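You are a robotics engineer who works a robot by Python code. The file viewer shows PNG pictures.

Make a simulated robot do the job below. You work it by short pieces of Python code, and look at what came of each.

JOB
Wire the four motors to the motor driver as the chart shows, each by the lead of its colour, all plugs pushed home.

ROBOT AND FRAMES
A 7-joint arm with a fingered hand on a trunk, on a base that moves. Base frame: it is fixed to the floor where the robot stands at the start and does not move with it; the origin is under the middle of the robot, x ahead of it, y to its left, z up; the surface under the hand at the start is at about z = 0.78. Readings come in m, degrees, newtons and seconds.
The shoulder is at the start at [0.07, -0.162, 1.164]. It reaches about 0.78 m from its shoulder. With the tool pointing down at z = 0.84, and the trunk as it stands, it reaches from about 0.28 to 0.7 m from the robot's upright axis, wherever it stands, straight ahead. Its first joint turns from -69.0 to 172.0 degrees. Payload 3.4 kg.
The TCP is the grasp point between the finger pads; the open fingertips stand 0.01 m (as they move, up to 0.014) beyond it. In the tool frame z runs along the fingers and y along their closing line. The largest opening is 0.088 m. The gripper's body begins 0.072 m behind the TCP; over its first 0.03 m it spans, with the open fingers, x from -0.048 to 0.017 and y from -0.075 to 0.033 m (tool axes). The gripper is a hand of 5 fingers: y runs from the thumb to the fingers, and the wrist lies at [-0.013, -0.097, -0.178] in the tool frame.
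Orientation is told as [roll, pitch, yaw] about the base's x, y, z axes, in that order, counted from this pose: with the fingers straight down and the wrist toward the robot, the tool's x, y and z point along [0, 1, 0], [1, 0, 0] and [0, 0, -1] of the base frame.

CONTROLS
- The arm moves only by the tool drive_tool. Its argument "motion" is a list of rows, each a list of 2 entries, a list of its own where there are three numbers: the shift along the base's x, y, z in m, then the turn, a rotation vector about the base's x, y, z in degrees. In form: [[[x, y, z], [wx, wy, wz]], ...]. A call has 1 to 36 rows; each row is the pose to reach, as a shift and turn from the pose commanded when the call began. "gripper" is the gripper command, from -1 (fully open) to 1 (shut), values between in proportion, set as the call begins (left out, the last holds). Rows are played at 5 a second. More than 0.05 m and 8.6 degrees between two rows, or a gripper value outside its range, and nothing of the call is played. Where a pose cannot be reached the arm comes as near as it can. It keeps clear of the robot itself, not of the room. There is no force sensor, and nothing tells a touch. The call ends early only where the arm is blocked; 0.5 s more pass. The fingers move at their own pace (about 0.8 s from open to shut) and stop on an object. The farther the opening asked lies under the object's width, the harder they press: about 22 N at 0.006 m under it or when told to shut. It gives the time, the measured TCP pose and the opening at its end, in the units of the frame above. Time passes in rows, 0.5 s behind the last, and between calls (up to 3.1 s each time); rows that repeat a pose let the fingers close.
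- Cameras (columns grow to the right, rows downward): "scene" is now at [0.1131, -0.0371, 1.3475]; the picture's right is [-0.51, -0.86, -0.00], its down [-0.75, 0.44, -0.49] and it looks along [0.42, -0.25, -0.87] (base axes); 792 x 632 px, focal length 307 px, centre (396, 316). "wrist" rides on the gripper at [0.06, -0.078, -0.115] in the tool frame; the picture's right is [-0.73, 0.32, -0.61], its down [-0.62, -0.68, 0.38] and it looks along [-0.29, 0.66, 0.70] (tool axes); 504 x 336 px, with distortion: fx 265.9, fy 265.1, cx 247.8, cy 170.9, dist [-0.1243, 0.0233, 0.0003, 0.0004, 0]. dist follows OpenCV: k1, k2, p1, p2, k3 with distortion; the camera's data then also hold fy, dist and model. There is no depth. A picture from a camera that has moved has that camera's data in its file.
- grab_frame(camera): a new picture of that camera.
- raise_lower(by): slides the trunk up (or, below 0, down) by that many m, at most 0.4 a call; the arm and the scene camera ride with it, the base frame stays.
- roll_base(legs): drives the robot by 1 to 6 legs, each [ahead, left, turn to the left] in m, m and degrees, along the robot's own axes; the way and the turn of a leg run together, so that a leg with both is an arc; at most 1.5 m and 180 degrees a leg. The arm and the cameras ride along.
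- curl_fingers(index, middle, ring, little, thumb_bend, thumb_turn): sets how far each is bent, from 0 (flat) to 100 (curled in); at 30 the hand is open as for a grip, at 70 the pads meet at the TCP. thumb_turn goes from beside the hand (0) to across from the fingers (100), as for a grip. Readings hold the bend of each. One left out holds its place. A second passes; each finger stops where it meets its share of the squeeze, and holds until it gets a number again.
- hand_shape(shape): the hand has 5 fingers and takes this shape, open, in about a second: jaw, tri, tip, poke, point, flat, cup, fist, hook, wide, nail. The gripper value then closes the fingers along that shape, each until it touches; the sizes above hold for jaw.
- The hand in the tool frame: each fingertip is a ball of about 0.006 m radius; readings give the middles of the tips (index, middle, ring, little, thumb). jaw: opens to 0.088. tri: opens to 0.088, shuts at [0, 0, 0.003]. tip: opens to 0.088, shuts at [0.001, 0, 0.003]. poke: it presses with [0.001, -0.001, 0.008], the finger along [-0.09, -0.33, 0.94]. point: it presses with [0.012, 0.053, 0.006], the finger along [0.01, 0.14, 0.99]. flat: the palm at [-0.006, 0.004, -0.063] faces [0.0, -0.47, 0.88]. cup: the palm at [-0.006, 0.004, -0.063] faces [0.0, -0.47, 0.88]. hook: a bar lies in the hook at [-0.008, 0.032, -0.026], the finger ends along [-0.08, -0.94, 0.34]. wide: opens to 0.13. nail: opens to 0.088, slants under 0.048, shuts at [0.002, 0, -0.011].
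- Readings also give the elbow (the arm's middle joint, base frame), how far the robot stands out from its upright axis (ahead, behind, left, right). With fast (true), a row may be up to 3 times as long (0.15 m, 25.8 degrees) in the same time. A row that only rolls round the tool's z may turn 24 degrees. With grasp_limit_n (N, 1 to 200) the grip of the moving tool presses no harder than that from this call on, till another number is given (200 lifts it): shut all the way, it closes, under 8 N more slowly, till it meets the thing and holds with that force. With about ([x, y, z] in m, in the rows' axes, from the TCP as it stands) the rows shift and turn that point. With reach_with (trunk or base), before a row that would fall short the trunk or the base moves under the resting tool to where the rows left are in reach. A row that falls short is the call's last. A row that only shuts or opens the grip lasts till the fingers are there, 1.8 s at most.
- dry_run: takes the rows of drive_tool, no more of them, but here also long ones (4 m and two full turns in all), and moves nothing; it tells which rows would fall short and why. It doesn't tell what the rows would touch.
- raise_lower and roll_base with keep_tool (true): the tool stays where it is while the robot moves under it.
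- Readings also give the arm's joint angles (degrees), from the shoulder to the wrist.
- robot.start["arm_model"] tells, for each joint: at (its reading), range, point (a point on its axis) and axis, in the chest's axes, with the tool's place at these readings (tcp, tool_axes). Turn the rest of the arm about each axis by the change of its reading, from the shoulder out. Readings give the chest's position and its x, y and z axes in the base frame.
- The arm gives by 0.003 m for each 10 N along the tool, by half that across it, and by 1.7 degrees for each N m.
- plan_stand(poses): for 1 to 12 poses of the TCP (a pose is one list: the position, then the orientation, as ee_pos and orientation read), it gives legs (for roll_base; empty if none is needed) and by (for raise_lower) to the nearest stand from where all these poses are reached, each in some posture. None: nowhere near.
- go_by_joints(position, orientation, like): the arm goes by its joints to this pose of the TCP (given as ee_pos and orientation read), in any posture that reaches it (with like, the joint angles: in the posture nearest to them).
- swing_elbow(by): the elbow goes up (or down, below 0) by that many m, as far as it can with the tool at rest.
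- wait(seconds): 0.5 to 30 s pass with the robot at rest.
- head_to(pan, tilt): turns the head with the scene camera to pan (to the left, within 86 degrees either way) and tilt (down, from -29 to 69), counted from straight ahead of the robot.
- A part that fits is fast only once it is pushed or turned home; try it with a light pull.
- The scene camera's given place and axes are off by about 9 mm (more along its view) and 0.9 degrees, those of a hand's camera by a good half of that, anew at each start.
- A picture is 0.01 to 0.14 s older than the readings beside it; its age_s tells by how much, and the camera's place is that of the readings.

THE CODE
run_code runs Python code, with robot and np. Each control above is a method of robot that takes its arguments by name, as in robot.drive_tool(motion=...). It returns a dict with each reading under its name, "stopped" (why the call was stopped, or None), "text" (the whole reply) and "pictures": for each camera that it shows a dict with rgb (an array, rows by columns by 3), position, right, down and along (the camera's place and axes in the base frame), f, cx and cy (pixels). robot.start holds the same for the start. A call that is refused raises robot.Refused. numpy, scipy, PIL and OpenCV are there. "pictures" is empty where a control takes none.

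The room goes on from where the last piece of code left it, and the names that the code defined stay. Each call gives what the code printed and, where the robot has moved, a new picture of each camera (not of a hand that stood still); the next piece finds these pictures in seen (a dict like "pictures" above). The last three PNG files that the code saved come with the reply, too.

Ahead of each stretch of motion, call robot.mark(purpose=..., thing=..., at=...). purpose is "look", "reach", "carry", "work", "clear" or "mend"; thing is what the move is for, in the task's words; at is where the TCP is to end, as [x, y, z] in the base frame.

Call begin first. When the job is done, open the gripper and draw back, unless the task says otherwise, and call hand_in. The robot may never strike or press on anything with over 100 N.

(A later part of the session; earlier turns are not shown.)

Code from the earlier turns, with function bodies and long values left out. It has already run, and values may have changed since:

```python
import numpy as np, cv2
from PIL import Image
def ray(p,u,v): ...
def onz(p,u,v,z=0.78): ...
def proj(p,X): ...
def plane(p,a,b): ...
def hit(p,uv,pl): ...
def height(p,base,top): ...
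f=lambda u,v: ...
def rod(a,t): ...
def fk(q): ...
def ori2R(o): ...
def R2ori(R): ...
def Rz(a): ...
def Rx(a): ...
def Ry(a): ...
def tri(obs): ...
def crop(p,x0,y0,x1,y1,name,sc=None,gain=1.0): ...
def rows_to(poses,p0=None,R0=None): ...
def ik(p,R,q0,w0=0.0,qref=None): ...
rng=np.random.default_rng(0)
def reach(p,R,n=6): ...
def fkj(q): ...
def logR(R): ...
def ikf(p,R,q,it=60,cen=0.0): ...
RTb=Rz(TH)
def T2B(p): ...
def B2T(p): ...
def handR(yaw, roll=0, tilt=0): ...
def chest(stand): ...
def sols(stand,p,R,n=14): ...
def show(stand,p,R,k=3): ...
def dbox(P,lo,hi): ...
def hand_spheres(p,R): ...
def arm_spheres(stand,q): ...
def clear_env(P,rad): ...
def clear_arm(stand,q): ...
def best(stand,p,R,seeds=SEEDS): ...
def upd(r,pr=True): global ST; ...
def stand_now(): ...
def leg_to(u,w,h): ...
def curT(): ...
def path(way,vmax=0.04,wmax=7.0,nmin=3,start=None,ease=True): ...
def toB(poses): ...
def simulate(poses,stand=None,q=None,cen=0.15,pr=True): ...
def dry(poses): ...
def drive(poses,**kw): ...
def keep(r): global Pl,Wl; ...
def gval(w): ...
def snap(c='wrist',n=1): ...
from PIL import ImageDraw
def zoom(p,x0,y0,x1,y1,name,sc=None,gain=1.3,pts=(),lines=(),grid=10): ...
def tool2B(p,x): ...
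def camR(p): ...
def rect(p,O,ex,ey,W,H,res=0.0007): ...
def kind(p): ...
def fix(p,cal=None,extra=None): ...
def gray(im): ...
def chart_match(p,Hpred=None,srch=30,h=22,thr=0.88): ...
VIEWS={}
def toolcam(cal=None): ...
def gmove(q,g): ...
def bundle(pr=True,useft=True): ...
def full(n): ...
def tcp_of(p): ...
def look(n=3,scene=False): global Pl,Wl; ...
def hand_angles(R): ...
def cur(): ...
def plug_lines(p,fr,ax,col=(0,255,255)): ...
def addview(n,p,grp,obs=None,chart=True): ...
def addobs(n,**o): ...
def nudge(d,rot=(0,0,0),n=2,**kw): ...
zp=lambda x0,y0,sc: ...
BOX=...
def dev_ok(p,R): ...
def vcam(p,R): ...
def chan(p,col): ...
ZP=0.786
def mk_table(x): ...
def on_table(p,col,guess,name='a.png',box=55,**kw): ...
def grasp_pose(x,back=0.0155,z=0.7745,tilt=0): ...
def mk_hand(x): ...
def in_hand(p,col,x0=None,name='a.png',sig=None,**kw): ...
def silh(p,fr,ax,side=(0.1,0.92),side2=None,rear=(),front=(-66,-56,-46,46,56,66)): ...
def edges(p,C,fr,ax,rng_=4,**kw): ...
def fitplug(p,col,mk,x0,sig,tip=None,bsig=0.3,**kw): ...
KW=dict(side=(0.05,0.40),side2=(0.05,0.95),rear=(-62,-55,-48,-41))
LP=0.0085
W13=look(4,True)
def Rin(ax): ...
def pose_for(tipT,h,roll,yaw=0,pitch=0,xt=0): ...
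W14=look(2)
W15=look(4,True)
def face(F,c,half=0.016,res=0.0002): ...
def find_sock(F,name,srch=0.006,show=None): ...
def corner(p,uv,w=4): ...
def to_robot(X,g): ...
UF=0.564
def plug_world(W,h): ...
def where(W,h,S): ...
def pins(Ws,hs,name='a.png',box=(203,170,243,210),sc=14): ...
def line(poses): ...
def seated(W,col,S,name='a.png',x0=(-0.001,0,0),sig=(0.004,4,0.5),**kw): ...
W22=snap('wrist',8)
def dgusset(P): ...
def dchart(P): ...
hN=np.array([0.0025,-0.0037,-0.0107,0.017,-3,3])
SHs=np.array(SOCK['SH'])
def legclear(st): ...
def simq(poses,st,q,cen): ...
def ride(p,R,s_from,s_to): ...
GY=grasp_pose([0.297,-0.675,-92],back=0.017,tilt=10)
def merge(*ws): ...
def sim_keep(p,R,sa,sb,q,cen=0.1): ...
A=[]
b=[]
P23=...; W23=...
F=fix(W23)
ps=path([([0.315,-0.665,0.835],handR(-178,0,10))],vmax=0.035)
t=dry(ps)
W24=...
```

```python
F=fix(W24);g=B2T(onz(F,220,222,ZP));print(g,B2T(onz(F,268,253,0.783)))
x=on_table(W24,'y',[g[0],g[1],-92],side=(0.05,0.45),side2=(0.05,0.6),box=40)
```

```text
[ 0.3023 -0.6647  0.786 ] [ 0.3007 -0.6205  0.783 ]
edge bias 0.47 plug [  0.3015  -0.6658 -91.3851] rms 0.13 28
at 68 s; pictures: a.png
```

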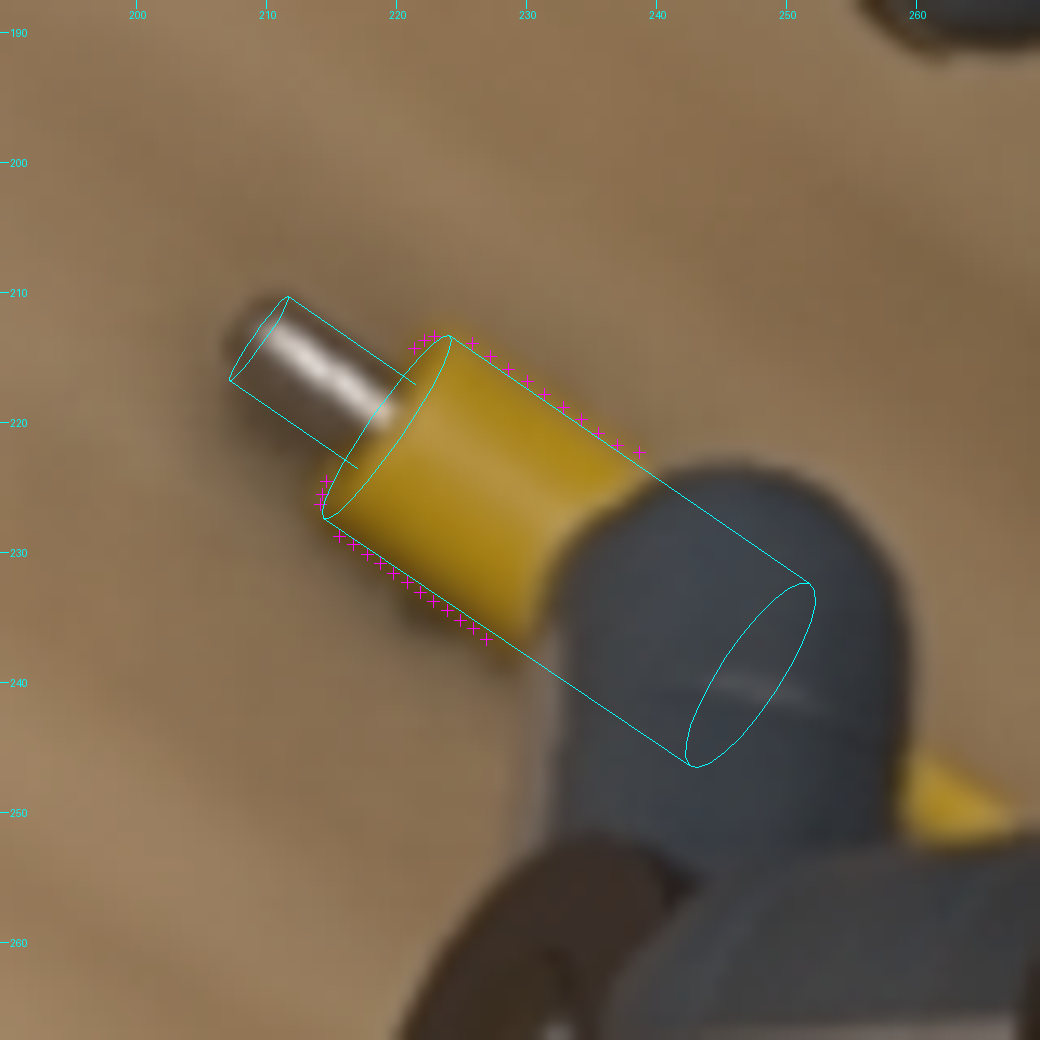

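```python
def grasp_pose(x,back=0.0175,z=0.7865,tilt=0,flip=False,roll=0):
    R=handR(x[2]-90+(180 if flip else 0),roll,tilt);ax=Rz(x[2])@np.array([1.,0,0]);c=np.array([x[0],x[1],z])-back*ax
    return c-R@np.array([0.002,-0.001,-0.0112]),R
def check_grasp(W,col,x,**kw):
    x=on_table(W,col,x,**kw);p,R=tcp_of(W);fr,ax=mk_table(x);f_=R.T@(fr-p);a=R.T@ax;t=(0.002-f_[0])/a[0]
    print('axis at pinch (y,z) mm',((f_+t*a)[1:]*1000).round(1),'front dist %.1f'%(-t*1000),'yaw %.1f'%np.degrees(np.arctan(a[1]/a[0])),'tips',W['st']['fingertips'][0],W['st']['fingertips'][4]);return x
G,RG=grasp_pose(x,tilt=5)
ps=path([(G+[0,0,0.022],RG),(G,RG)],vmax=0.018);simulate(ps,cen=0.02);r=drive(ps);W25=look(3);x=check_grasp(W25,'y',x,side=(0.05,0.9),side2=(0.05,0.9))
```

```text
sim n 6 err 0.0095 marg 0 {'a_chart': 0.2, 'a_table': 0.123, 'a_wall': 0.442, 'a_dev': 0.141, 'a_self': 0.107, 'h_chart': 0.462, 'h_table': -0.002, 'h_wall': 0.452, 'h_dev': 0.153} q [  86.  128. -147.   85.  -92.   65.   -6.]
t 69.7 stop None T [ 0.3018 -0.6442  0.7774] ori [5.4, -0.2, -174.2] w 0.0244 q [82.4, 128.3, -145.8, 86.4, -91.1, 64.9, -4.7] elbT [ 0.283 -0.541  1.179] base [0.1615, -0.1149, 40.3] chest 1.1775
tcpT [ 0.3017 -0.6461  0.7769] hand [-181.61   -0.      5.41]
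edge bias 0.55 plug [  0.3005  -0.6643 -90.5951] rms 0.23 30
axis at pinch (y,z) mm [ 1. -9.] front dist 17.2 yaw -1.0 tips [0.002, 0.0176, -0.0102] [0.0026, -0.0195, -0.0122]
at 70 s; pictures: scene, wrist, a.png
```

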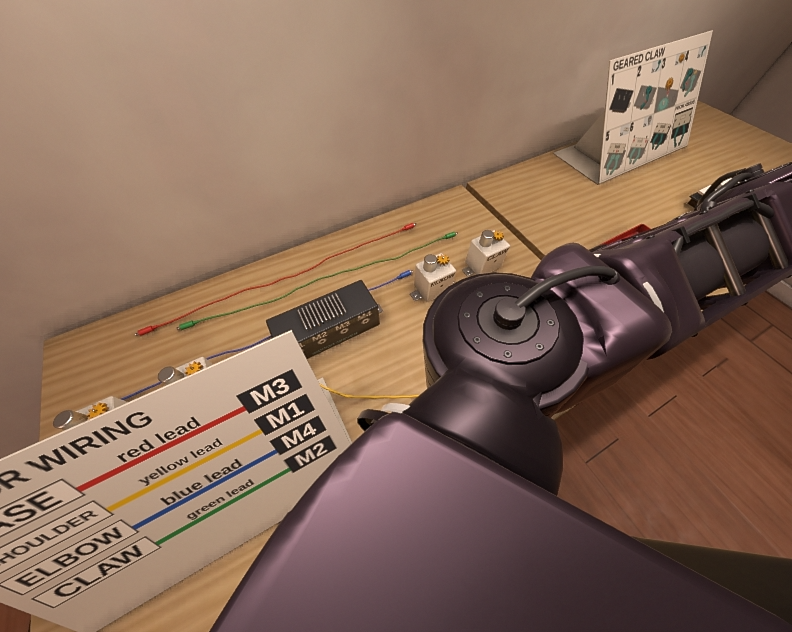

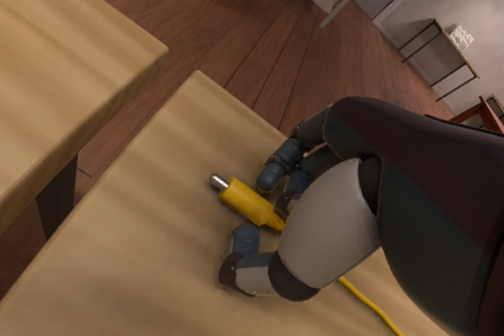

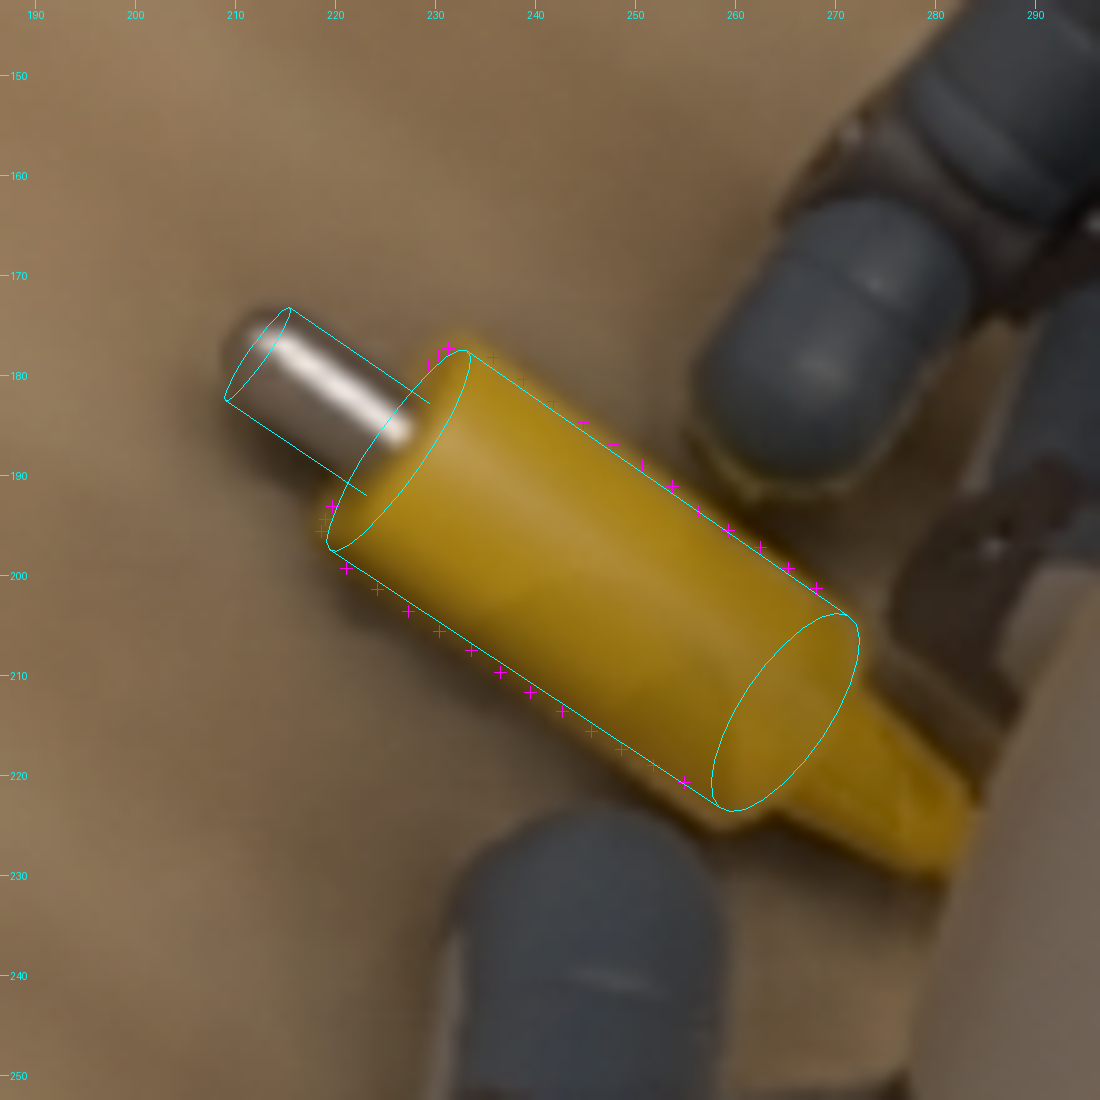

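```python
def close_lift(col,lift=0.024,**kw):
    global hh
    r=nudge([0,0,0],n=1,gripper=1.0,grasp_limit_n=5);print(r['fingertips'][0],r['fingertips'][4])
    r=nudge([0,0,lift],n=max(1,round(lift/0.008)));W=look(4);hh=in_hand(W,col,**dict(KW,**kw));return W
nudge([-0.0013,-0.0003,-0.0019],n=1)
r=nudge([0,0,0],n=1,gripper=1.0,grasp_limit_n=5);print(r['fingertips'][0],r['fingertips'][4])
robot.mark(purpose="carry",thing="yellow lead's plug to SHOULDER",at=list(map(float,T2B(pose_for(SHs,hN,60)[0]))))
r=nudge([0,0,0.024],n=3);W26=look(4);h2=in_hand(W26,'y',hN,**KW);print(r['fingertips'])
```

```text
t 70.4 stop None T [ 0.3012 -0.6459  0.7757] ori [5.5, -0.2, -174.2] w 0.0244 q [82.8, 129.2, -145.1, 86.6, -92.0, 65.8, -4.9] elbT [ 0.28  -0.544  1.173] base [0.1615, -0.1149, 40.3] chest 1.1748
t 71.8 stop None T [ 0.3014 -0.6458  0.7758] ori [5.5, -0.2, -174.2] w 0.01 q [82.7, 129.2, -145.1, 86.6, -92.0, 65.7, -4.9] elbT [ 0.28  -0.544  1.173] base [0.1615, -0.1149, 40.3] chest 1.1749
[0.0031, 0.006, -0.0101] [0.0015, -0.0171, -0.0124]
t 72.9 stop None T [ 0.2998 -0.645   0.7966] ori [5.5, -0.2, -174.2] w 0.0057 q [77.5, 130.5, -140.1, 90.0, -91.0, 66.8, -5.0] elbT [ 0.274 -0.541  1.192] base [0.1615, -0.1149, 40.3] chest 1.1749
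tcpT [ 0.3002 -0.6467  0.7967] hand [-181.63   -0.03    5.46]
edge bias 0.23 hand [  2.2  -2.8 -10.8  17.4] [-6.5  2.2] mid [  2.2  -3.1 -10.8] rms 0.14 tip [ 27.9  -5.7 -11.8]
[[0.0026, 0.007, -0.0102], [-0.0081, -0.0029, -0.0476], [-0.0208, -0.0045, -0.0525], [-0.0311, -0.0058, -0.0586], [0.0017, -0.0133, -0.0114]]
at 73 s; pictures: scene, wrist, a.png
```

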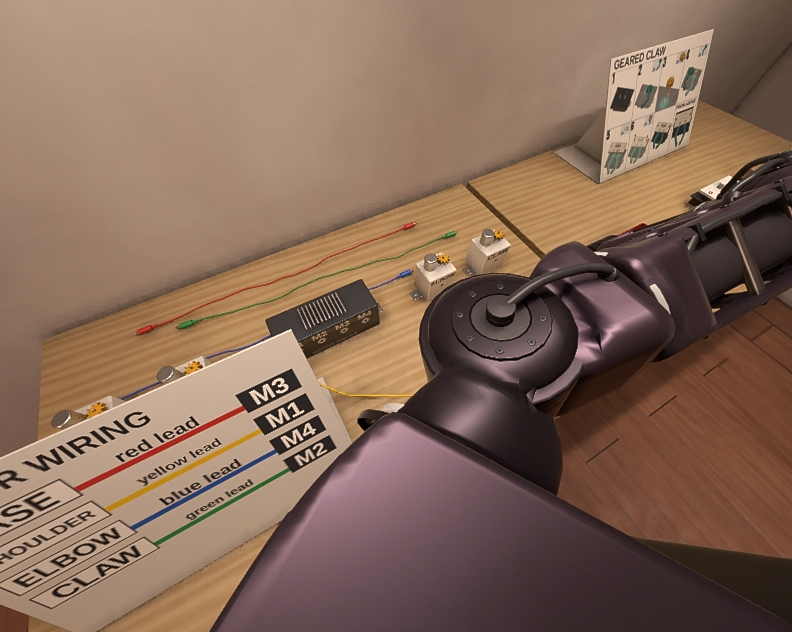

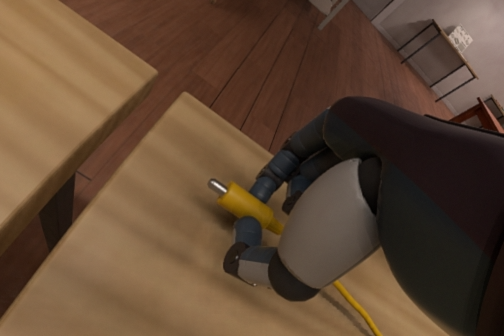

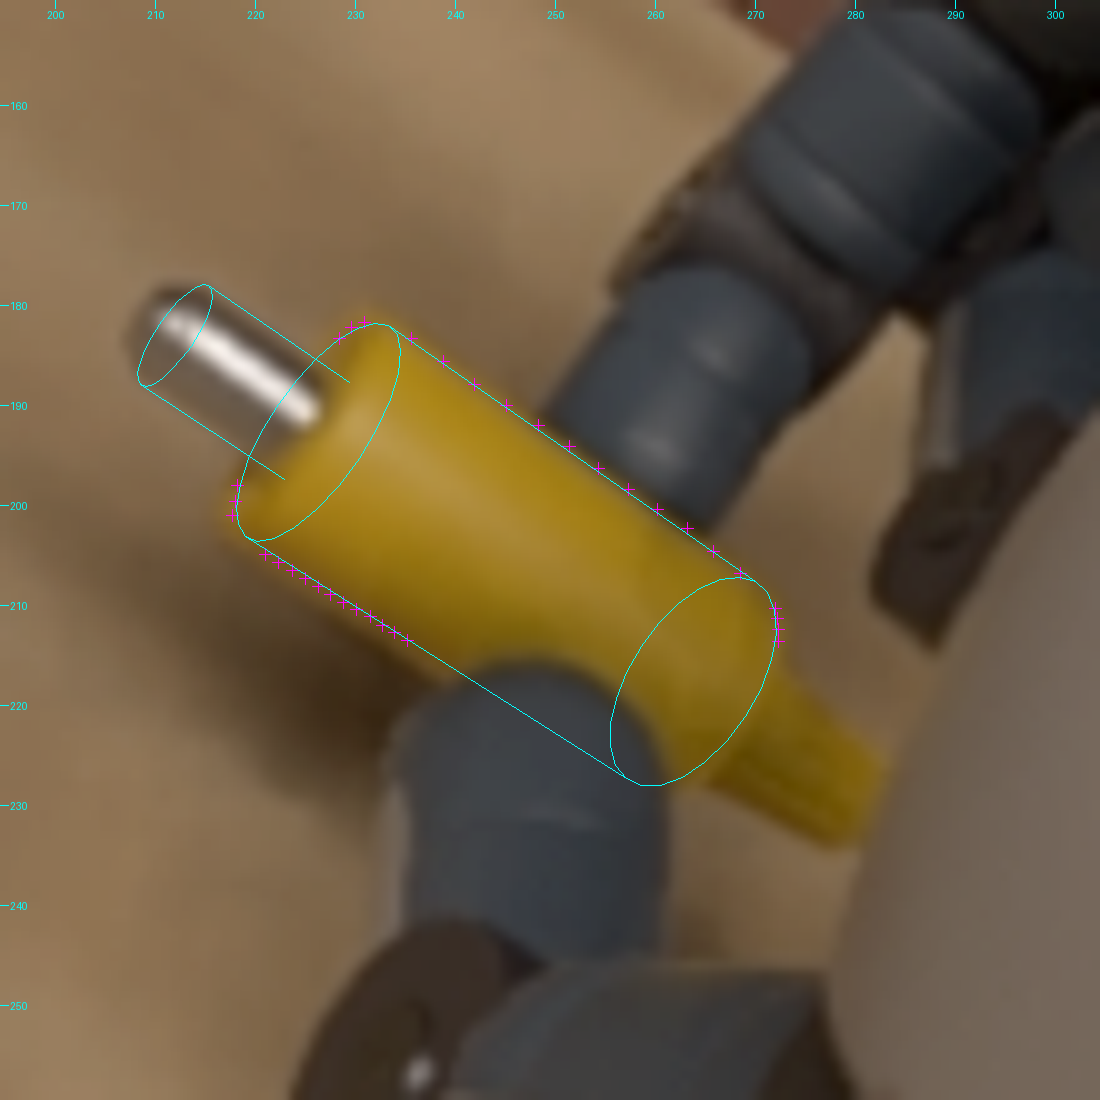

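```python
for k,d in(('sh',0.099),('base',0.246)):
    BOX[k][0][1]=d-0.034;BOX[k][1][1]=d+0.034;BOX[k+'t'][0][1]=d-0.032;BOX[k+'t'][1][1]=d+0.03
BOX['pM1']=([0.524,-0.098,0.818],[UF,-0.086,0.831])
A1=pose_for([0.555,-0.10,0.905],h2,62,xt=3);A2=pose_for([0.566,0.0,0.895],h2,62,xt=-2);A3=pose_for([0.552,0.06,0.865],h2,62,xt=-2);A4=pose_for(SHs-[0.014,0,0],h2,60)
way=[([0.33,-0.64,0.82],handR(-165,3,5)),([0.43,-0.56,0.86],handR(-120,20,5)),([0.505,-0.36,0.885],handR(-92,52,5)),A1]
ps=path(way,vmax=0.04,wmax=6.5)
for cen in(0.02,0.1):
    q,*_=simulate(ps,cen=cen);q,*_=simulate(path([A2,A3,A4],vmax=0.02,start=A1),q=q,cen=cen)
dry(ps)
for A in(A1,A2,A3,A4):
    v=vcam(*A);print(v['position'].round(3),[tuple(int(a) for a in proj(v,X)) for X in([UF,0.066,0.853],[UF,0.132,0.853],[0.624,0.066,0.853],[UF,0.246,0.853])],dev_ok(*A))
```

```text
sim n 26 err 0.0000 marg 2 {'a_chart': 0.054, 'a_table': 0.148, 'a_wall': 0.327, 'a_dev': 0.156, 'a_self': 0.106, 'h_chart': 0.05, 'h_table': 0.024, 'h_wall': 0.286, 'h_dev': 0.031} q [  43.   81.  -68.  140. -111.   54.    6.]
sim n 14 err 0.0000 marg 5 {'a_chart': 0.016, 'a_table': 0.161, 'a_wall': 0.275, 'a_dev': 0.086, 'a_self': 0.075, 'h_chart': 0.012, 'h_table': 0.014, 'h_wall': 0.266, 'h_dev': 0.018} q [  56.   37.  -84.  109. -121.   61.   18.]
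sim n 26 err 0.0000 marg 2 {'a_chart': 0.054, 'a_table': 0.148, 'a_wall': 0.327, 'a_dev': 0.156, 'a_self': 0.111, 'h_chart': 0.05, 'h_table': 0.024, 'h_wall': 0.286, 'h_dev': 0.031} q [  28.   80.  -52.  140. -111.   57.    5.]
sim n 14 err 0.0000 marg 5 {'a_chart': 0.016, 'a_table': 0.161, 'a_wall': 0.262, 'a_dev': 0.087, 'a_self': 0.076, 'h_chart': 0.012, 'h_table': 0.014, 'h_wall': 0.266, 'h_dev': 0.018} q [  64.   37.  -94.  109. -119.   55.   22.]
dry: every row is in reach
[ 0.589 -0.156  1.01 ] [(96, 274), (72, 307), (29, 242), (42, 349)] {'chart': 0.05, 'table': 0.094, 'wall': 0.286, 'dev': 0.032}
[ 0.609 -0.052  0.997] [(153, 210), (107, 259), (72, 160), (55, 316)] {'chart': 0.026, 'table': 0.084, 'wall': 0.266, 'dev': 0.022}
[0.595 0.008 0.967] [(186, 163), (117, 237), (73, 81), (48, 315)] {'chart': 0.016, 'table': 0.054, 'wall': 0.28, 'dev': 0.035}
[0.589 0.049 0.93 ] [(242, 135), (132, 257), (62, -6), (39, 362)] {'chart': 0.035, 'table': 0.014, 'wall': 0.285, 'dev': 0.029}
at 73 s; pictures: scene, wrist
```

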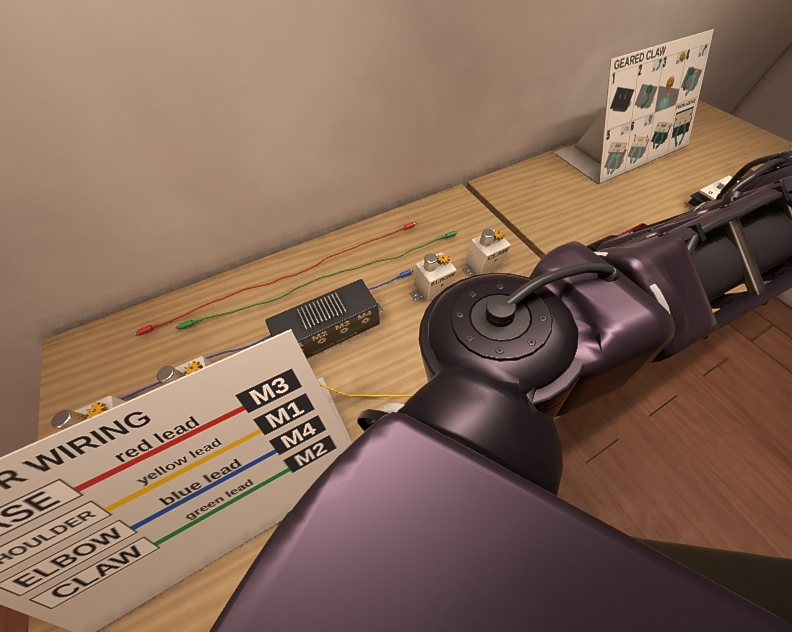

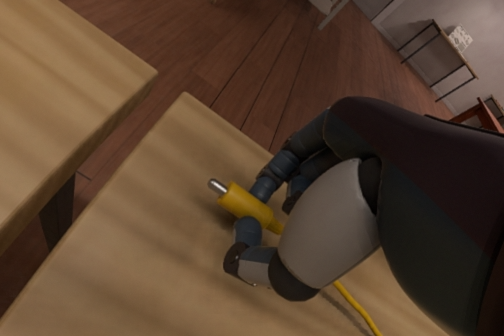

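```python
A1=pose_for([0.542,-0.13,0.885],h2,62,xt=0);A2=pose_for([0.566,-0.005,0.885],h2,64,xt=-9);A3=pose_for([0.555,0.045,0.85],h2,62,xt=-8);A4=pose_for(SHs-[0.012,0,0],h2,60,xt=-2)
way=[([0.33,-0.64,0.82],handR(-165,3,5)),([0.43,-0.56,0.85],handR(-120,20,5)),([0.50,-0.36,0.868],handR(-92,52,3)),A1]
ps=path(way,vmax=0.04,wmax=6.5)
for cen in(0.02,0.1):
    q,*_=simulate(ps,cen=cen);q,*_=simulate(path([A2,A3,A4],vmax=0.015,start=A1),q=q,cen=cen)
t=dry(ps)
if 'short' not in t.split('\n')[0]:
    r=drive(ps,gripper=1.0,grasp_limit_n=10);print(r['fingertips']);W27=look(4,True);P27=Pl;h2=in_hand(W27,'y',h2,**KW)
```

```text
sim n 25 err 0.0000 marg 4 {'a_chart': 0.077, 'a_table': 0.148, 'a_wall': 0.332, 'a_dev': 0.137, 'a_self': 0.107, 'h_chart': 0.075, 'h_table': 0.025, 'h_wall': 0.293, 'h_dev': 0.038} q [  41.   87.  -74.  139. -110.   46.   -2.]
sim n 19 err 0.0000 marg 6 {'a_chart': 0.032, 'a_table': 0.16, 'a_wall': 0.275, 'a_dev': 0.084, 'a_self': 0.075, 'h_chart': 0.01, 'h_table': 0.014, 'h_wall': 0.254, 'h_dev': 0.009} q [  56.   37.  -84.  108. -118.   60.   14.]
sim n 25 err 0.0000 marg 4 {'a_chart': 0.077, 'a_table': 0.148, 'a_wall': 0.332, 'a_dev': 0.137, 'a_self': 0.112, 'h_chart': 0.075, 'h_table': 0.025, 'h_wall': 0.293, 'h_dev': 0.038} q [  23.   86.  -56.  139. -110.   47.   -3.]
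sim n 19 err 0.0000 marg 6 {'a_chart': 0.032, 'a_table': 0.16, 'a_wall': 0.265, 'a_dev': 0.084, 'a_self': 0.077, 'h_chart': 0.01, 'h_table': 0.014, 'h_wall': 0.254, 'h_dev': 0.009} q [  63.   38.  -93.  108. -116.   54.   17.]
dry: every row is in reach
t 79.0 stop None T [ 0.515  -0.1214  0.8801] ori [-13.5, 61.1, -95.8] w 0.0039 q [69.2, 87.9, -102.4, 139.8, -109.6, 45.1, -1.4] elbT [ 0.494 -0.469  1.15 ] base [0.1615, -0.1149, 40.3] chest 1.1723
[[0.0026, 0.0049, -0.0098], [-0.0068, -0.0022, -0.049], [-0.0213, -0.0032, -0.0554], [-0.0309, -0.0051, -0.0593], [0.0028, -0.0139, -0.011]]
tcpT [ 0.5132 -0.1219  0.8811] hand [-91.05  61.87  -6.5 ]
edge bias 0.32 hand [  2.7  -4.  -10.5  17.2] [-2.3 -3.8] mid [  2.7  -4.5 -10.4] rms 0.28 tip [28.3 -5.  -8.8]
at 79 s; pictures: scene, wrist, a.png
```

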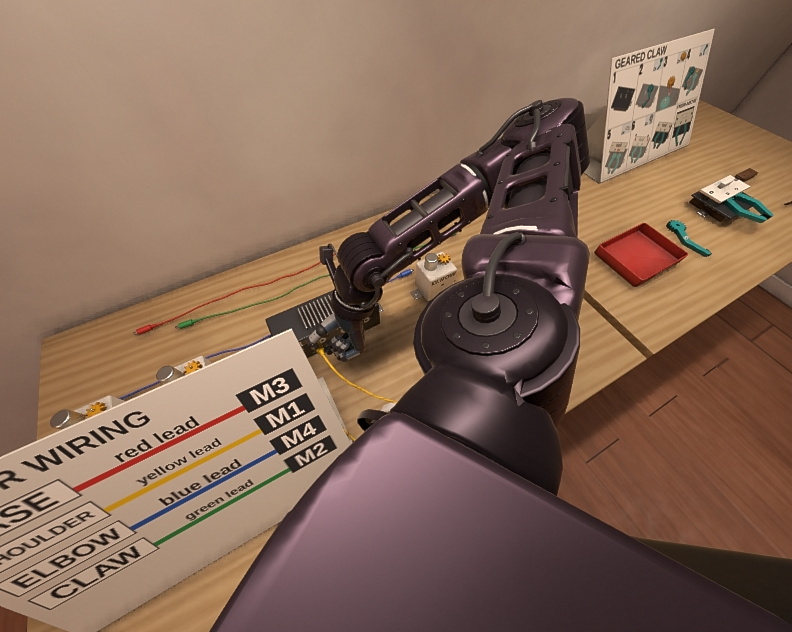

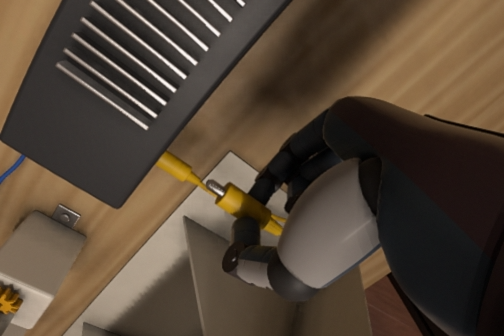

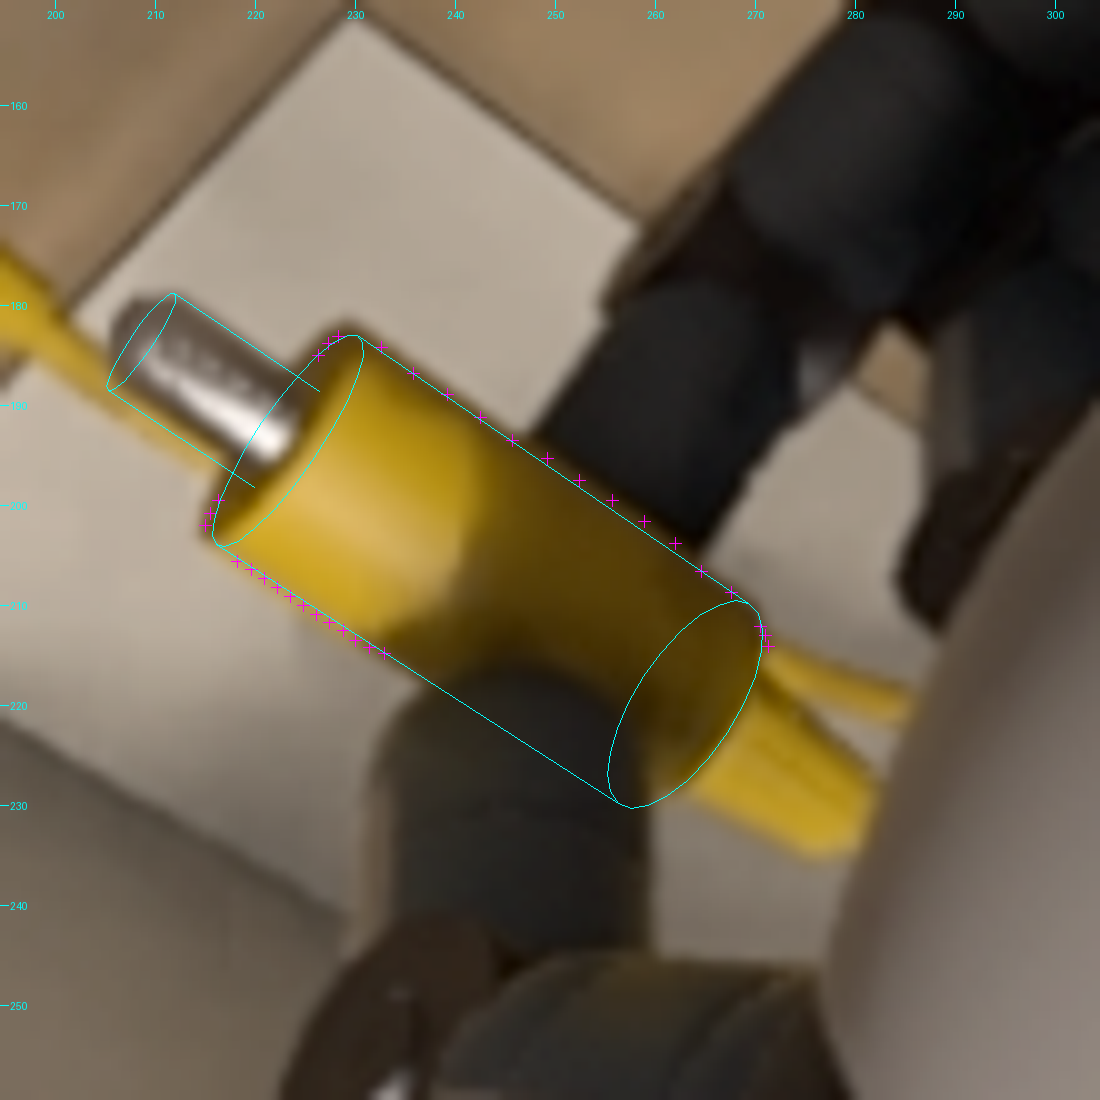

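```python
def xcheck(W,P,h,name='b.png'):
    fr,ax=plug_world(W,h);F=fix(P);c=proj(F,fr-0.01*ax)
    zoom(P,c[0]-25,c[1]-25,c[0]+25,c[1]+25,name,lines=plug_lines(F,fr,ax),grid=5,gain=1.5)
xcheck(W27,P27,h2)
def score(poses,q,cen=0.05):
    q,e,m,w=simulate(poses,q=q,cen=cen,pr=False);return min(w['a_chart'],w['h_chart'],w['h_dev']+0.004,w['h_table']+0.01),w
A4=pose_for(SHs-[0.010,0,0],h2,60,xt=-3);print(dev_ok(*A4),dev_ok(*pose_for(SHs+[LP+0.004,0,0],h2,60,xt=-3)))
def hscore(poses):
    o=[clear_env(*hand_spheres(*P_)) for P_ in poses];wr=np.array([P_[0]+P_[1]@np.array([-0.013,-0.097,-0.178]) for P_ in poses])
    return min(min(a['chart'] for a in o),min(a['dev'] for a in o)+0.004,(dchart(wr)-0.05).min())
xb=np.array([0.566,-0.005,0.885,62,-12,0.555,0.05,0.86,60,-10]);sg=np.array([0.004,0.01,0.006,3,2]*2)
mkp=lambda x:path([pose_for(x[:3],h2,x[3],xt=x[4]),pose_for(x[5:8],h2,x[8],xt=x[9]),A4],vmax=0.015)
fb=hscore(mkp(xb));print(fb)
for i in range(250):
    x_=xb+sg*rng.normal(size=10)*rng.choice([0.3,1]);x_[[4,9]]=np.clip(x_[[4,9]],-16,0);x_[[2,7]]=np.minimum(x_[[2,7]],0.905);f_=hscore(mkp(x_))
    if f_>fb:fb,xb=f_,x_
print(fb,xb);simulate(mkp(xb),cen=0.05)
```

```text
{'chart': 0.025, 'table': 0.014, 'wall': 0.293, 'dev': 0.026} {'chart': 0.044, 'table': 0.014, 'wall': 0.27, 'dev': 0.004}
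0.011636311303833002
0.01505452584376707 [  0.5534  -0.0291   0.8815  58.9356 -11.8638   0.5609   0.0743   0.8719  60.9135 -13.4219]
sim n 20 err 0.0000 marg 5 {'a_chart': 0.015, 'a_table': 0.159, 'a_wall': 0.256, 'a_dev': 0.091, 'a_self': 0.076, 'h_chart': 0.016, 'h_table': 0.014, 'h_wall': 0.267, 'h_dev': 0.017} q [  64.   37.  -95.  111. -127.   57.   27.]
at 79 s; pictures: b.png
```

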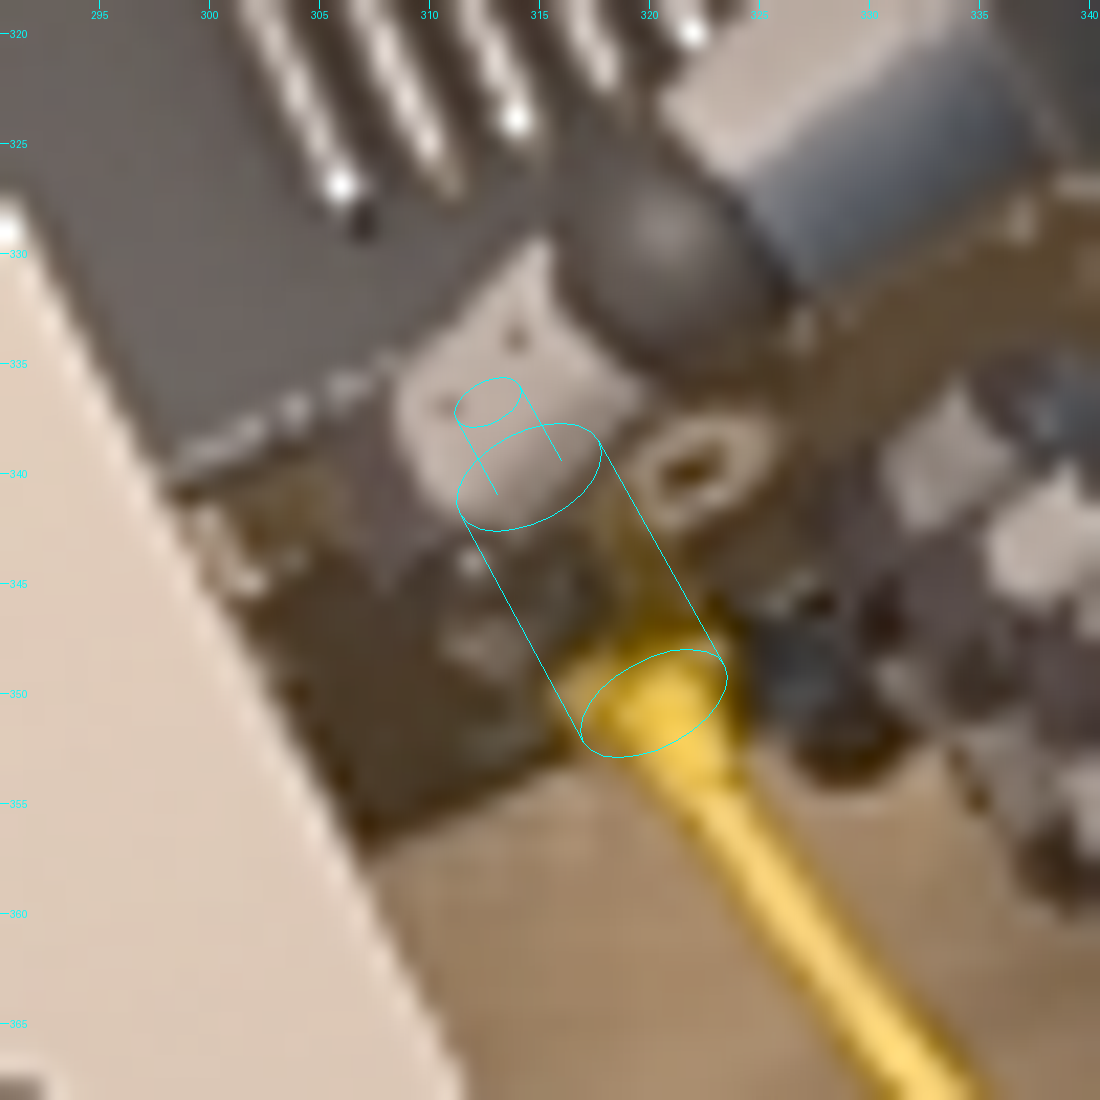

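```python
B1=pose_for([0.556,-0.029,0.883],h2,59,xt=-13);B2=pose_for([0.562,0.072,0.872],h2,61,xt=-14)
ps=path([B1,B2],vmax=0.025);simulate(ps,cen=0.05);t=dry(ps)
if 'short' not in t.split('\n')[0]:
    r=drive(ps);print(r['fingertips']);W28=look(4,True);h2=in_hand(W28,'y',h2,**KW)
    zoom(W28,0,60,260,336,'b.png',gain=1.3)
```

```text
sim n 11 err 0.0000 marg 5 {'a_chart': 0.025, 'a_table': 0.204, 'a_wall': 0.257, 'a_dev': 0.121, 'a_self': 0.089, 'h_chart': 0.019, 'h_table': 0.06, 'h_wall': 0.265, 'h_dev': 0.015} q [  68.   46.  -91.  115. -107.   56.    5.]
dry: every row is in reach
t 81.7 stop None T [0.5314 0.0801 0.8638] ori [-14.7, 60.9, -87.8] w 0.0047 q [74.6, 45.7, -99.7, 114.6, -104.9, 50.7, 7.3] elbT [ 0.594 -0.278  1.107] base [0.1615, -0.1149, 40.3] chest 1.1727
[[0.0026, 0.0049, -0.0098], [-0.0068, -0.0022, -0.049], [-0.0213, -0.0032, -0.0554], [-0.0309, -0.0051, -0.0593], [0.0017, -0.0142, -0.0109]]
tcpT [0.5316 0.0782 0.8618] hand [-82.04  61.76  -7.16]
edge bias 0.25 hand [  2.2  -3.2 -10.3  17. ] [-5.3 -6.3] mid [  2.2  -4.6 -10.4] rms 0.3 tip [27.4 -5.5 -7.5]
at 82 s; pictures: scene, wrist, a.png, b.png
```

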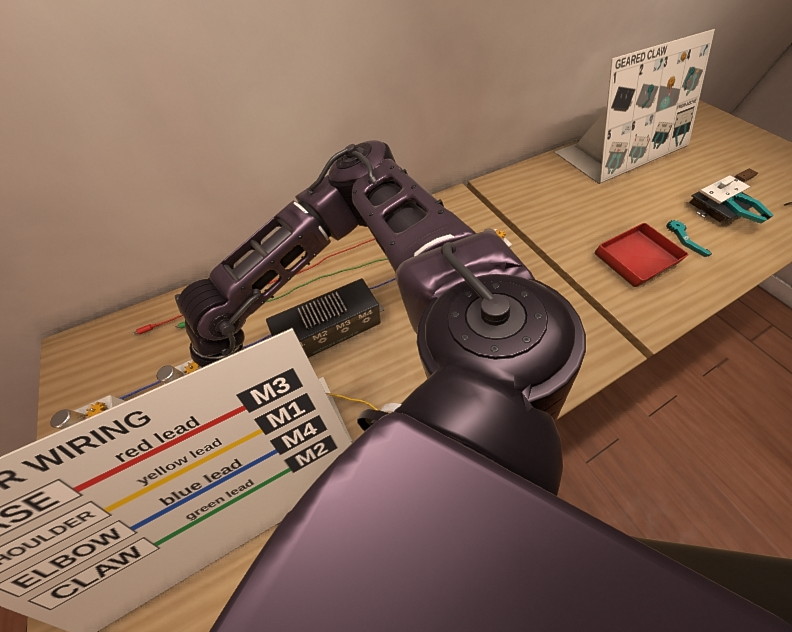

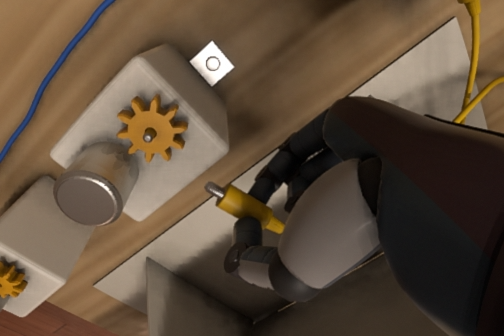

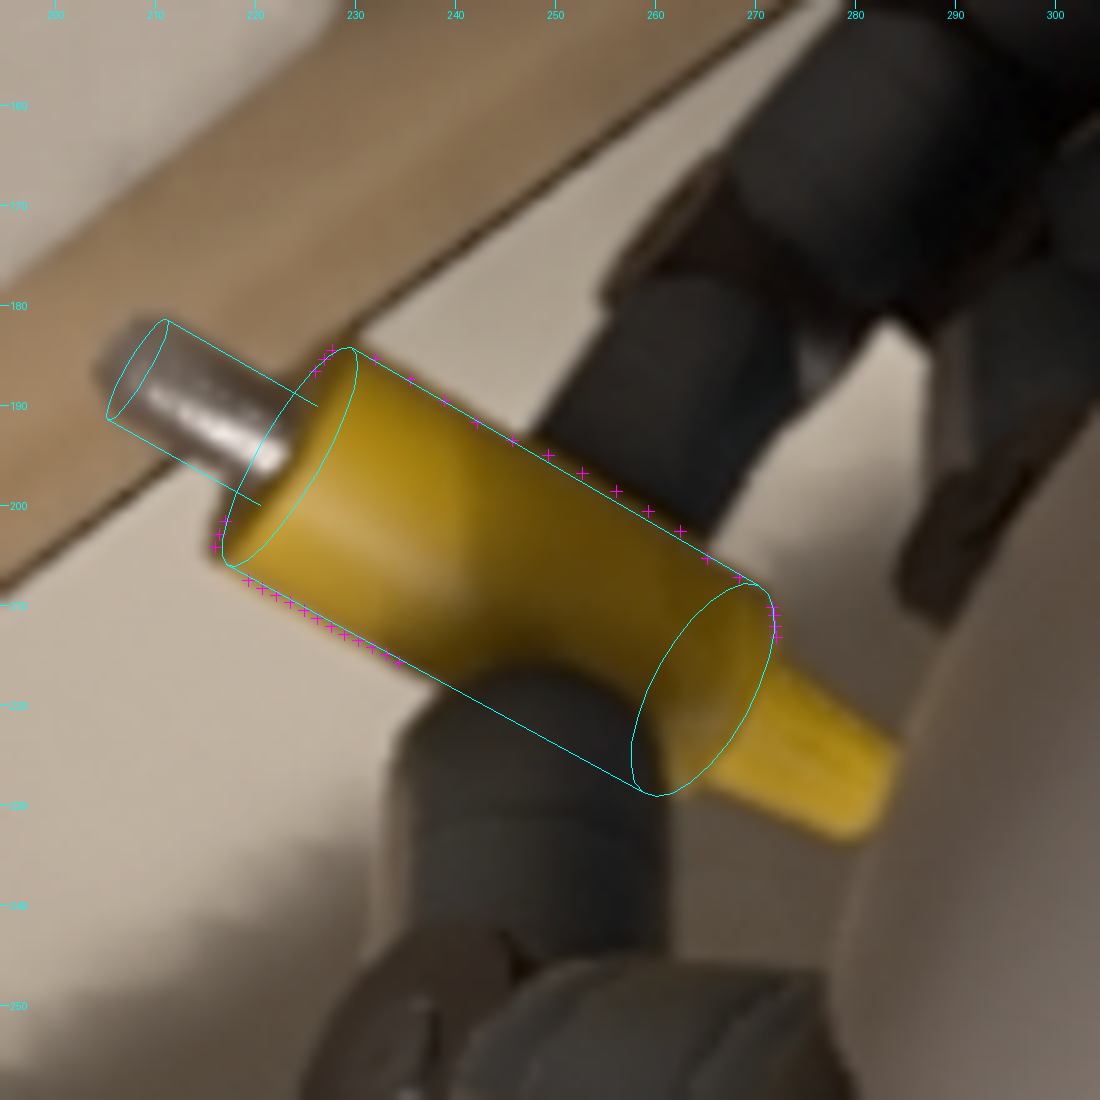

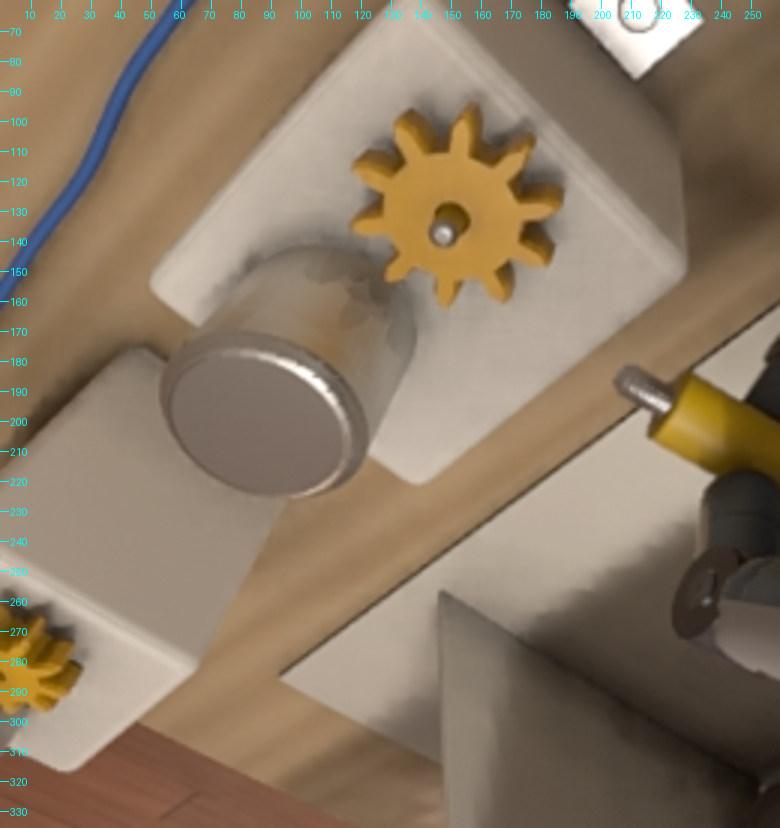

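```python
def topview(F,z,u0,u1,w0,w1,res=0.0002,grid=0.01,gain=1.2):
    ws=np.arange(w1,w0,-res);us=np.arange(u1,u0,-res);Wg,Ug=np.meshgrid(ws,us);X=np.stack([Ug,Wg,0*Ug+z],-1)@RTb.T
    uv=proj(F,X).astype(np.float32);d=X-F['position'];zz=d@F['along'];uv[(zz<0.01)|(np.hypot(d@F['right'],d@F['down'])>1.7*zz)]=-10
    im=cv2.remap(F['rgb'],uv[...,0],uv[...,1],cv2.INTER_CUBIC);im=(255*(im/255.)**(1/gain)).astype(np.uint8);I=Image.fromarray(im);D=ImageDraw.Draw(I)
    for w in np.arange(np.ceil(w0/grid)*grid,w1,grid):
        x=(w1-w)/res;D.line([x,0,x,7],fill=(0,255,255));D.text((x-12,8),'%d'%round(w*1000),fill=(0,255,255))
    for u in np.arange(np.ceil(u0/grid)*grid,u1,grid):
        y=(u1-u)/res;D.line([0,y,7,y],fill=(0,255,255));D.text((9,y-5),'%d'%round(u*1000),fill=(0,255,255))
    return np.array(I)
ims=[topview(fix(W),0.852,0.545,0.645,0.045,0.15) for W in(W28,W27)]
Image.fromarray(np.hstack(ims)).save('a.png')
ims=[topview(fix(W),0.782,0.545,0.645,0.02,0.10) for W in(W28,W27,W22,W15)]
Image.fromarray(np.hstack(ims)).save('b.png')
F=fix(W28)
for n,uv in dict(gus2=(146,256),footL=(93,285),ftR=(455,15)).items():print(n,B2T(onz(F,*uv,0.781)))
for n,uv in dict(baFR=(66,281),baFL=(22,317)).items():print(n,B2T(onz(F,*uv,0.851)))
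```

```text
gus2 [0.4995 0.2251 0.781 ]
footL [0.5087 0.3083 0.781 ]
ftR [ 0.512  -0.1125  0.781 ]
baFR [0.5612 0.2166 0.851 ]
baFL [0.5609 0.2905 0.851 ]
at 82 s; pictures: a.png, b.png
```

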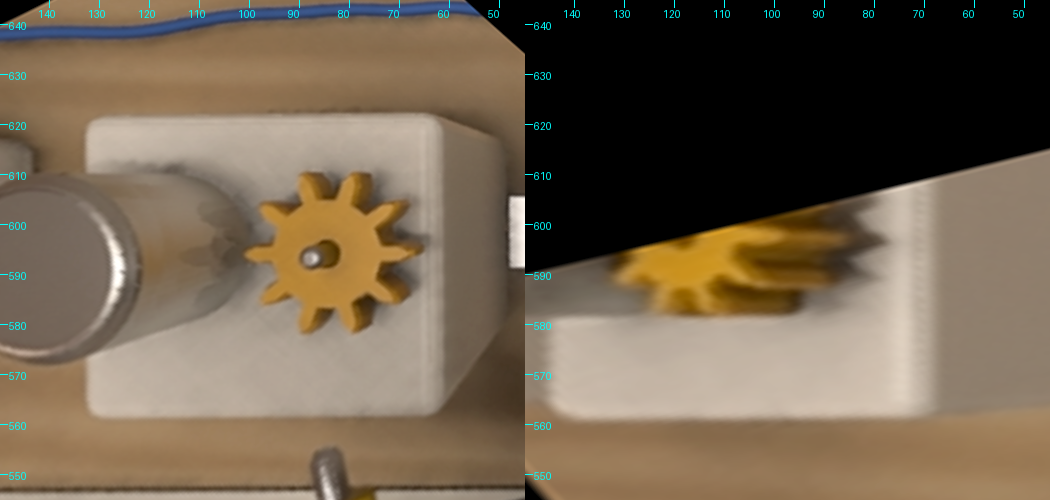

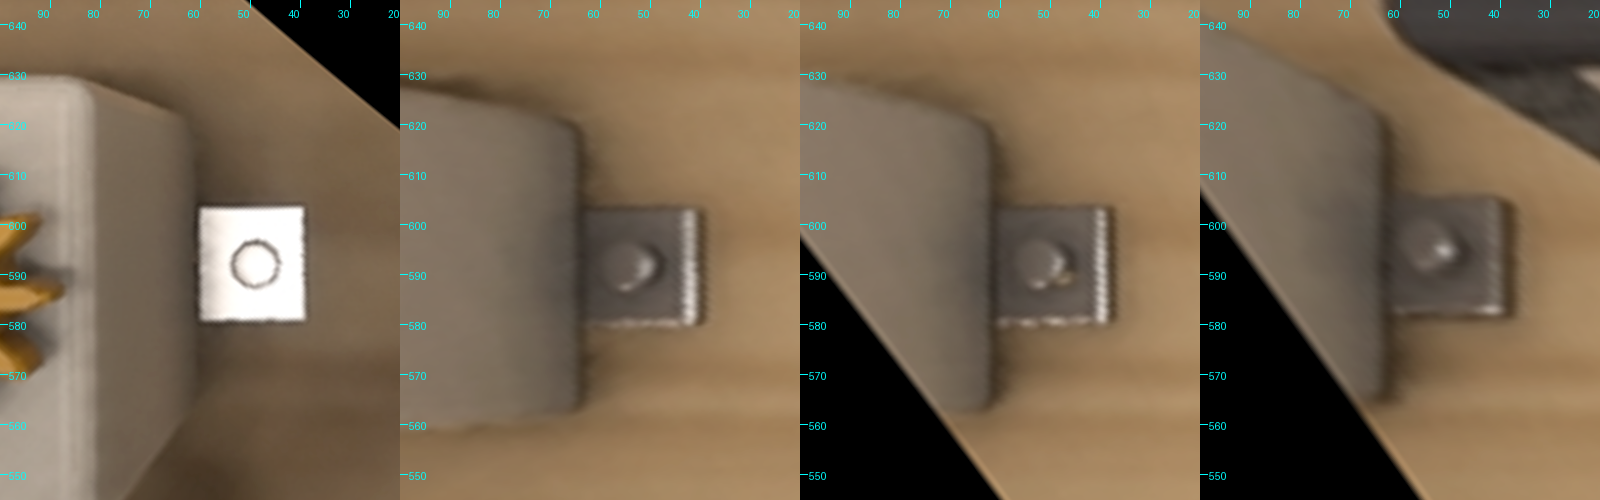

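```python
h2=in_hand(W28,'y',h2,name=None,tip=np.array([207.4,185.7]),front=(),**KW)
SHs=np.array([0.563,0.0935,0.8243])
for k,d in(('sh',0.0935),('base',0.245)):
    BOX[k][0][1]=d-0.034;BOX[k][1][1]=d+0.034;BOX[k+'t'][0][1]=d-0.032;BOX[k+'t'][1][1]=d+0.03
for k in('sh','base','elb','claw'):BOX[k][1][2]=0.86;BOX[k+'t'][1][2]=0.89
BOX['drv'][1][2]=0.868
for xt in(-12,-9,-6,-3):
    A4=pose_for(SHs-[0.010,0,0],h2,61,xt=xt);print(xt,dev_ok(*A4),dchart(np.array([A4[0]+A4[1]@np.array([-0.013,-0.097,-0.178])]))-0.05,dev_ok(*pose_for(SHs+[LP+0.004,0,0],h2,61,xt=xt)))
```

```text
edge bias 0.30 hand [  2.2  -3.5 -10.8  17.5] [-4.2 -7.9] mid [  2.2  -4.6 -10.4] rms 0.3 tip [27.9 -5.4 -7.3]
-12 {'chart': 0.041, 'table': 0.013, 'wall': 0.282, 'dev': 0.024} [0.0307] {'chart': 0.05, 'table': 0.013, 'wall': 0.26, 'dev': 0.004}
-9 {'chart': 0.033, 'table': 0.013, 'wall': 0.288, 'dev': 0.026} [0.023] {'chart': 0.05, 'table': 0.013, 'wall': 0.265, 'dev': 0.005}
-6 {'chart': 0.025, 'table': 0.013, 'wall': 0.293, 'dev': 0.027} [0.0154] {'chart': 0.045, 'table': 0.013, 'wall': 0.271, 'dev': 0.005}
-3 {'chart': 0.018, 'table': 0.013, 'wall': 0.299, 'dev': 0.028} [0.0079] {'chart': 0.037, 'table': 0.013, 'wall': 0.277, 'dev': 0.005}
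at 82 s; pictures: none, as the robot has not moved
```

```python
A3=pose_for(SHs+[-0.009,-0.006,0.022],h2,61,xt=-12);A4=pose_for(SHs-[0.013,0,0],h2,61,xt=-7.5)
ps=path([A3,A4],vmax=0.015,wmax=4);simulate(ps,cen=0.05)
r=drive(ps);print(r['fingertips']);W29=look(5);h29=in_hand(W29,'y',h2,**KW);where(W29,h29,SHs)
ims=[topview(fix(W),0.859,0.545,0.645,0.045,0.15) for W in(W29,W28,W27)]
Image.fromarray(np.hstack(ims)).save('b.png');pins([W28,W29],[h2,h29],'c.png',box=(198,170,238,210))
```

```text
sim n 6 err 0.0000 marg 26 {'a_chart': 0.017, 'a_table': 0.157, 'a_wall': 0.25, 'a_dev': 0.088, 'a_self': 0.078, 'h_chart': 0.027, 'h_table': 0.013, 'h_wall': 0.268, 'h_dev': 0.021} q [  64.   39.  -96.  113. -126.   55.   28.]
t 83.4 stop None T [0.5217 0.1032 0.8159] ori [-7.0, 61.1, -91.2] w 0.0047 q [67.1, 38.2, -100.8, 112.5, -126.4, 52.1, 30.5] elbT [ 0.587 -0.241  1.066] base [0.1615, -0.1149, 40.3] chest 1.1735
[[0.0026, 0.0049, -0.0098], [-0.0068, -0.0022, -0.049], [-0.0213, -0.0032, -0.0554], [-0.0309, -0.0051, -0.0593], [0.0017, -0.0142, -0.0109]]
tcpT [0.5208 0.1029 0.8163] hand [-92.41  61.18  -3.45]
edge bias 0.42 hand [  2.2  -3.3 -10.6  17.6] [-11.1   2.2] mid [  2.2  -4.6 -10.4] rms 0.33 tip [ 27.8  -8.3 -11.6]
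tip-S mm [-14.    2.1   3.1] yaw 1.0 pitch 7.4
at 85 s; pictures: scene, wrist, a.png, b.png, c.png
```

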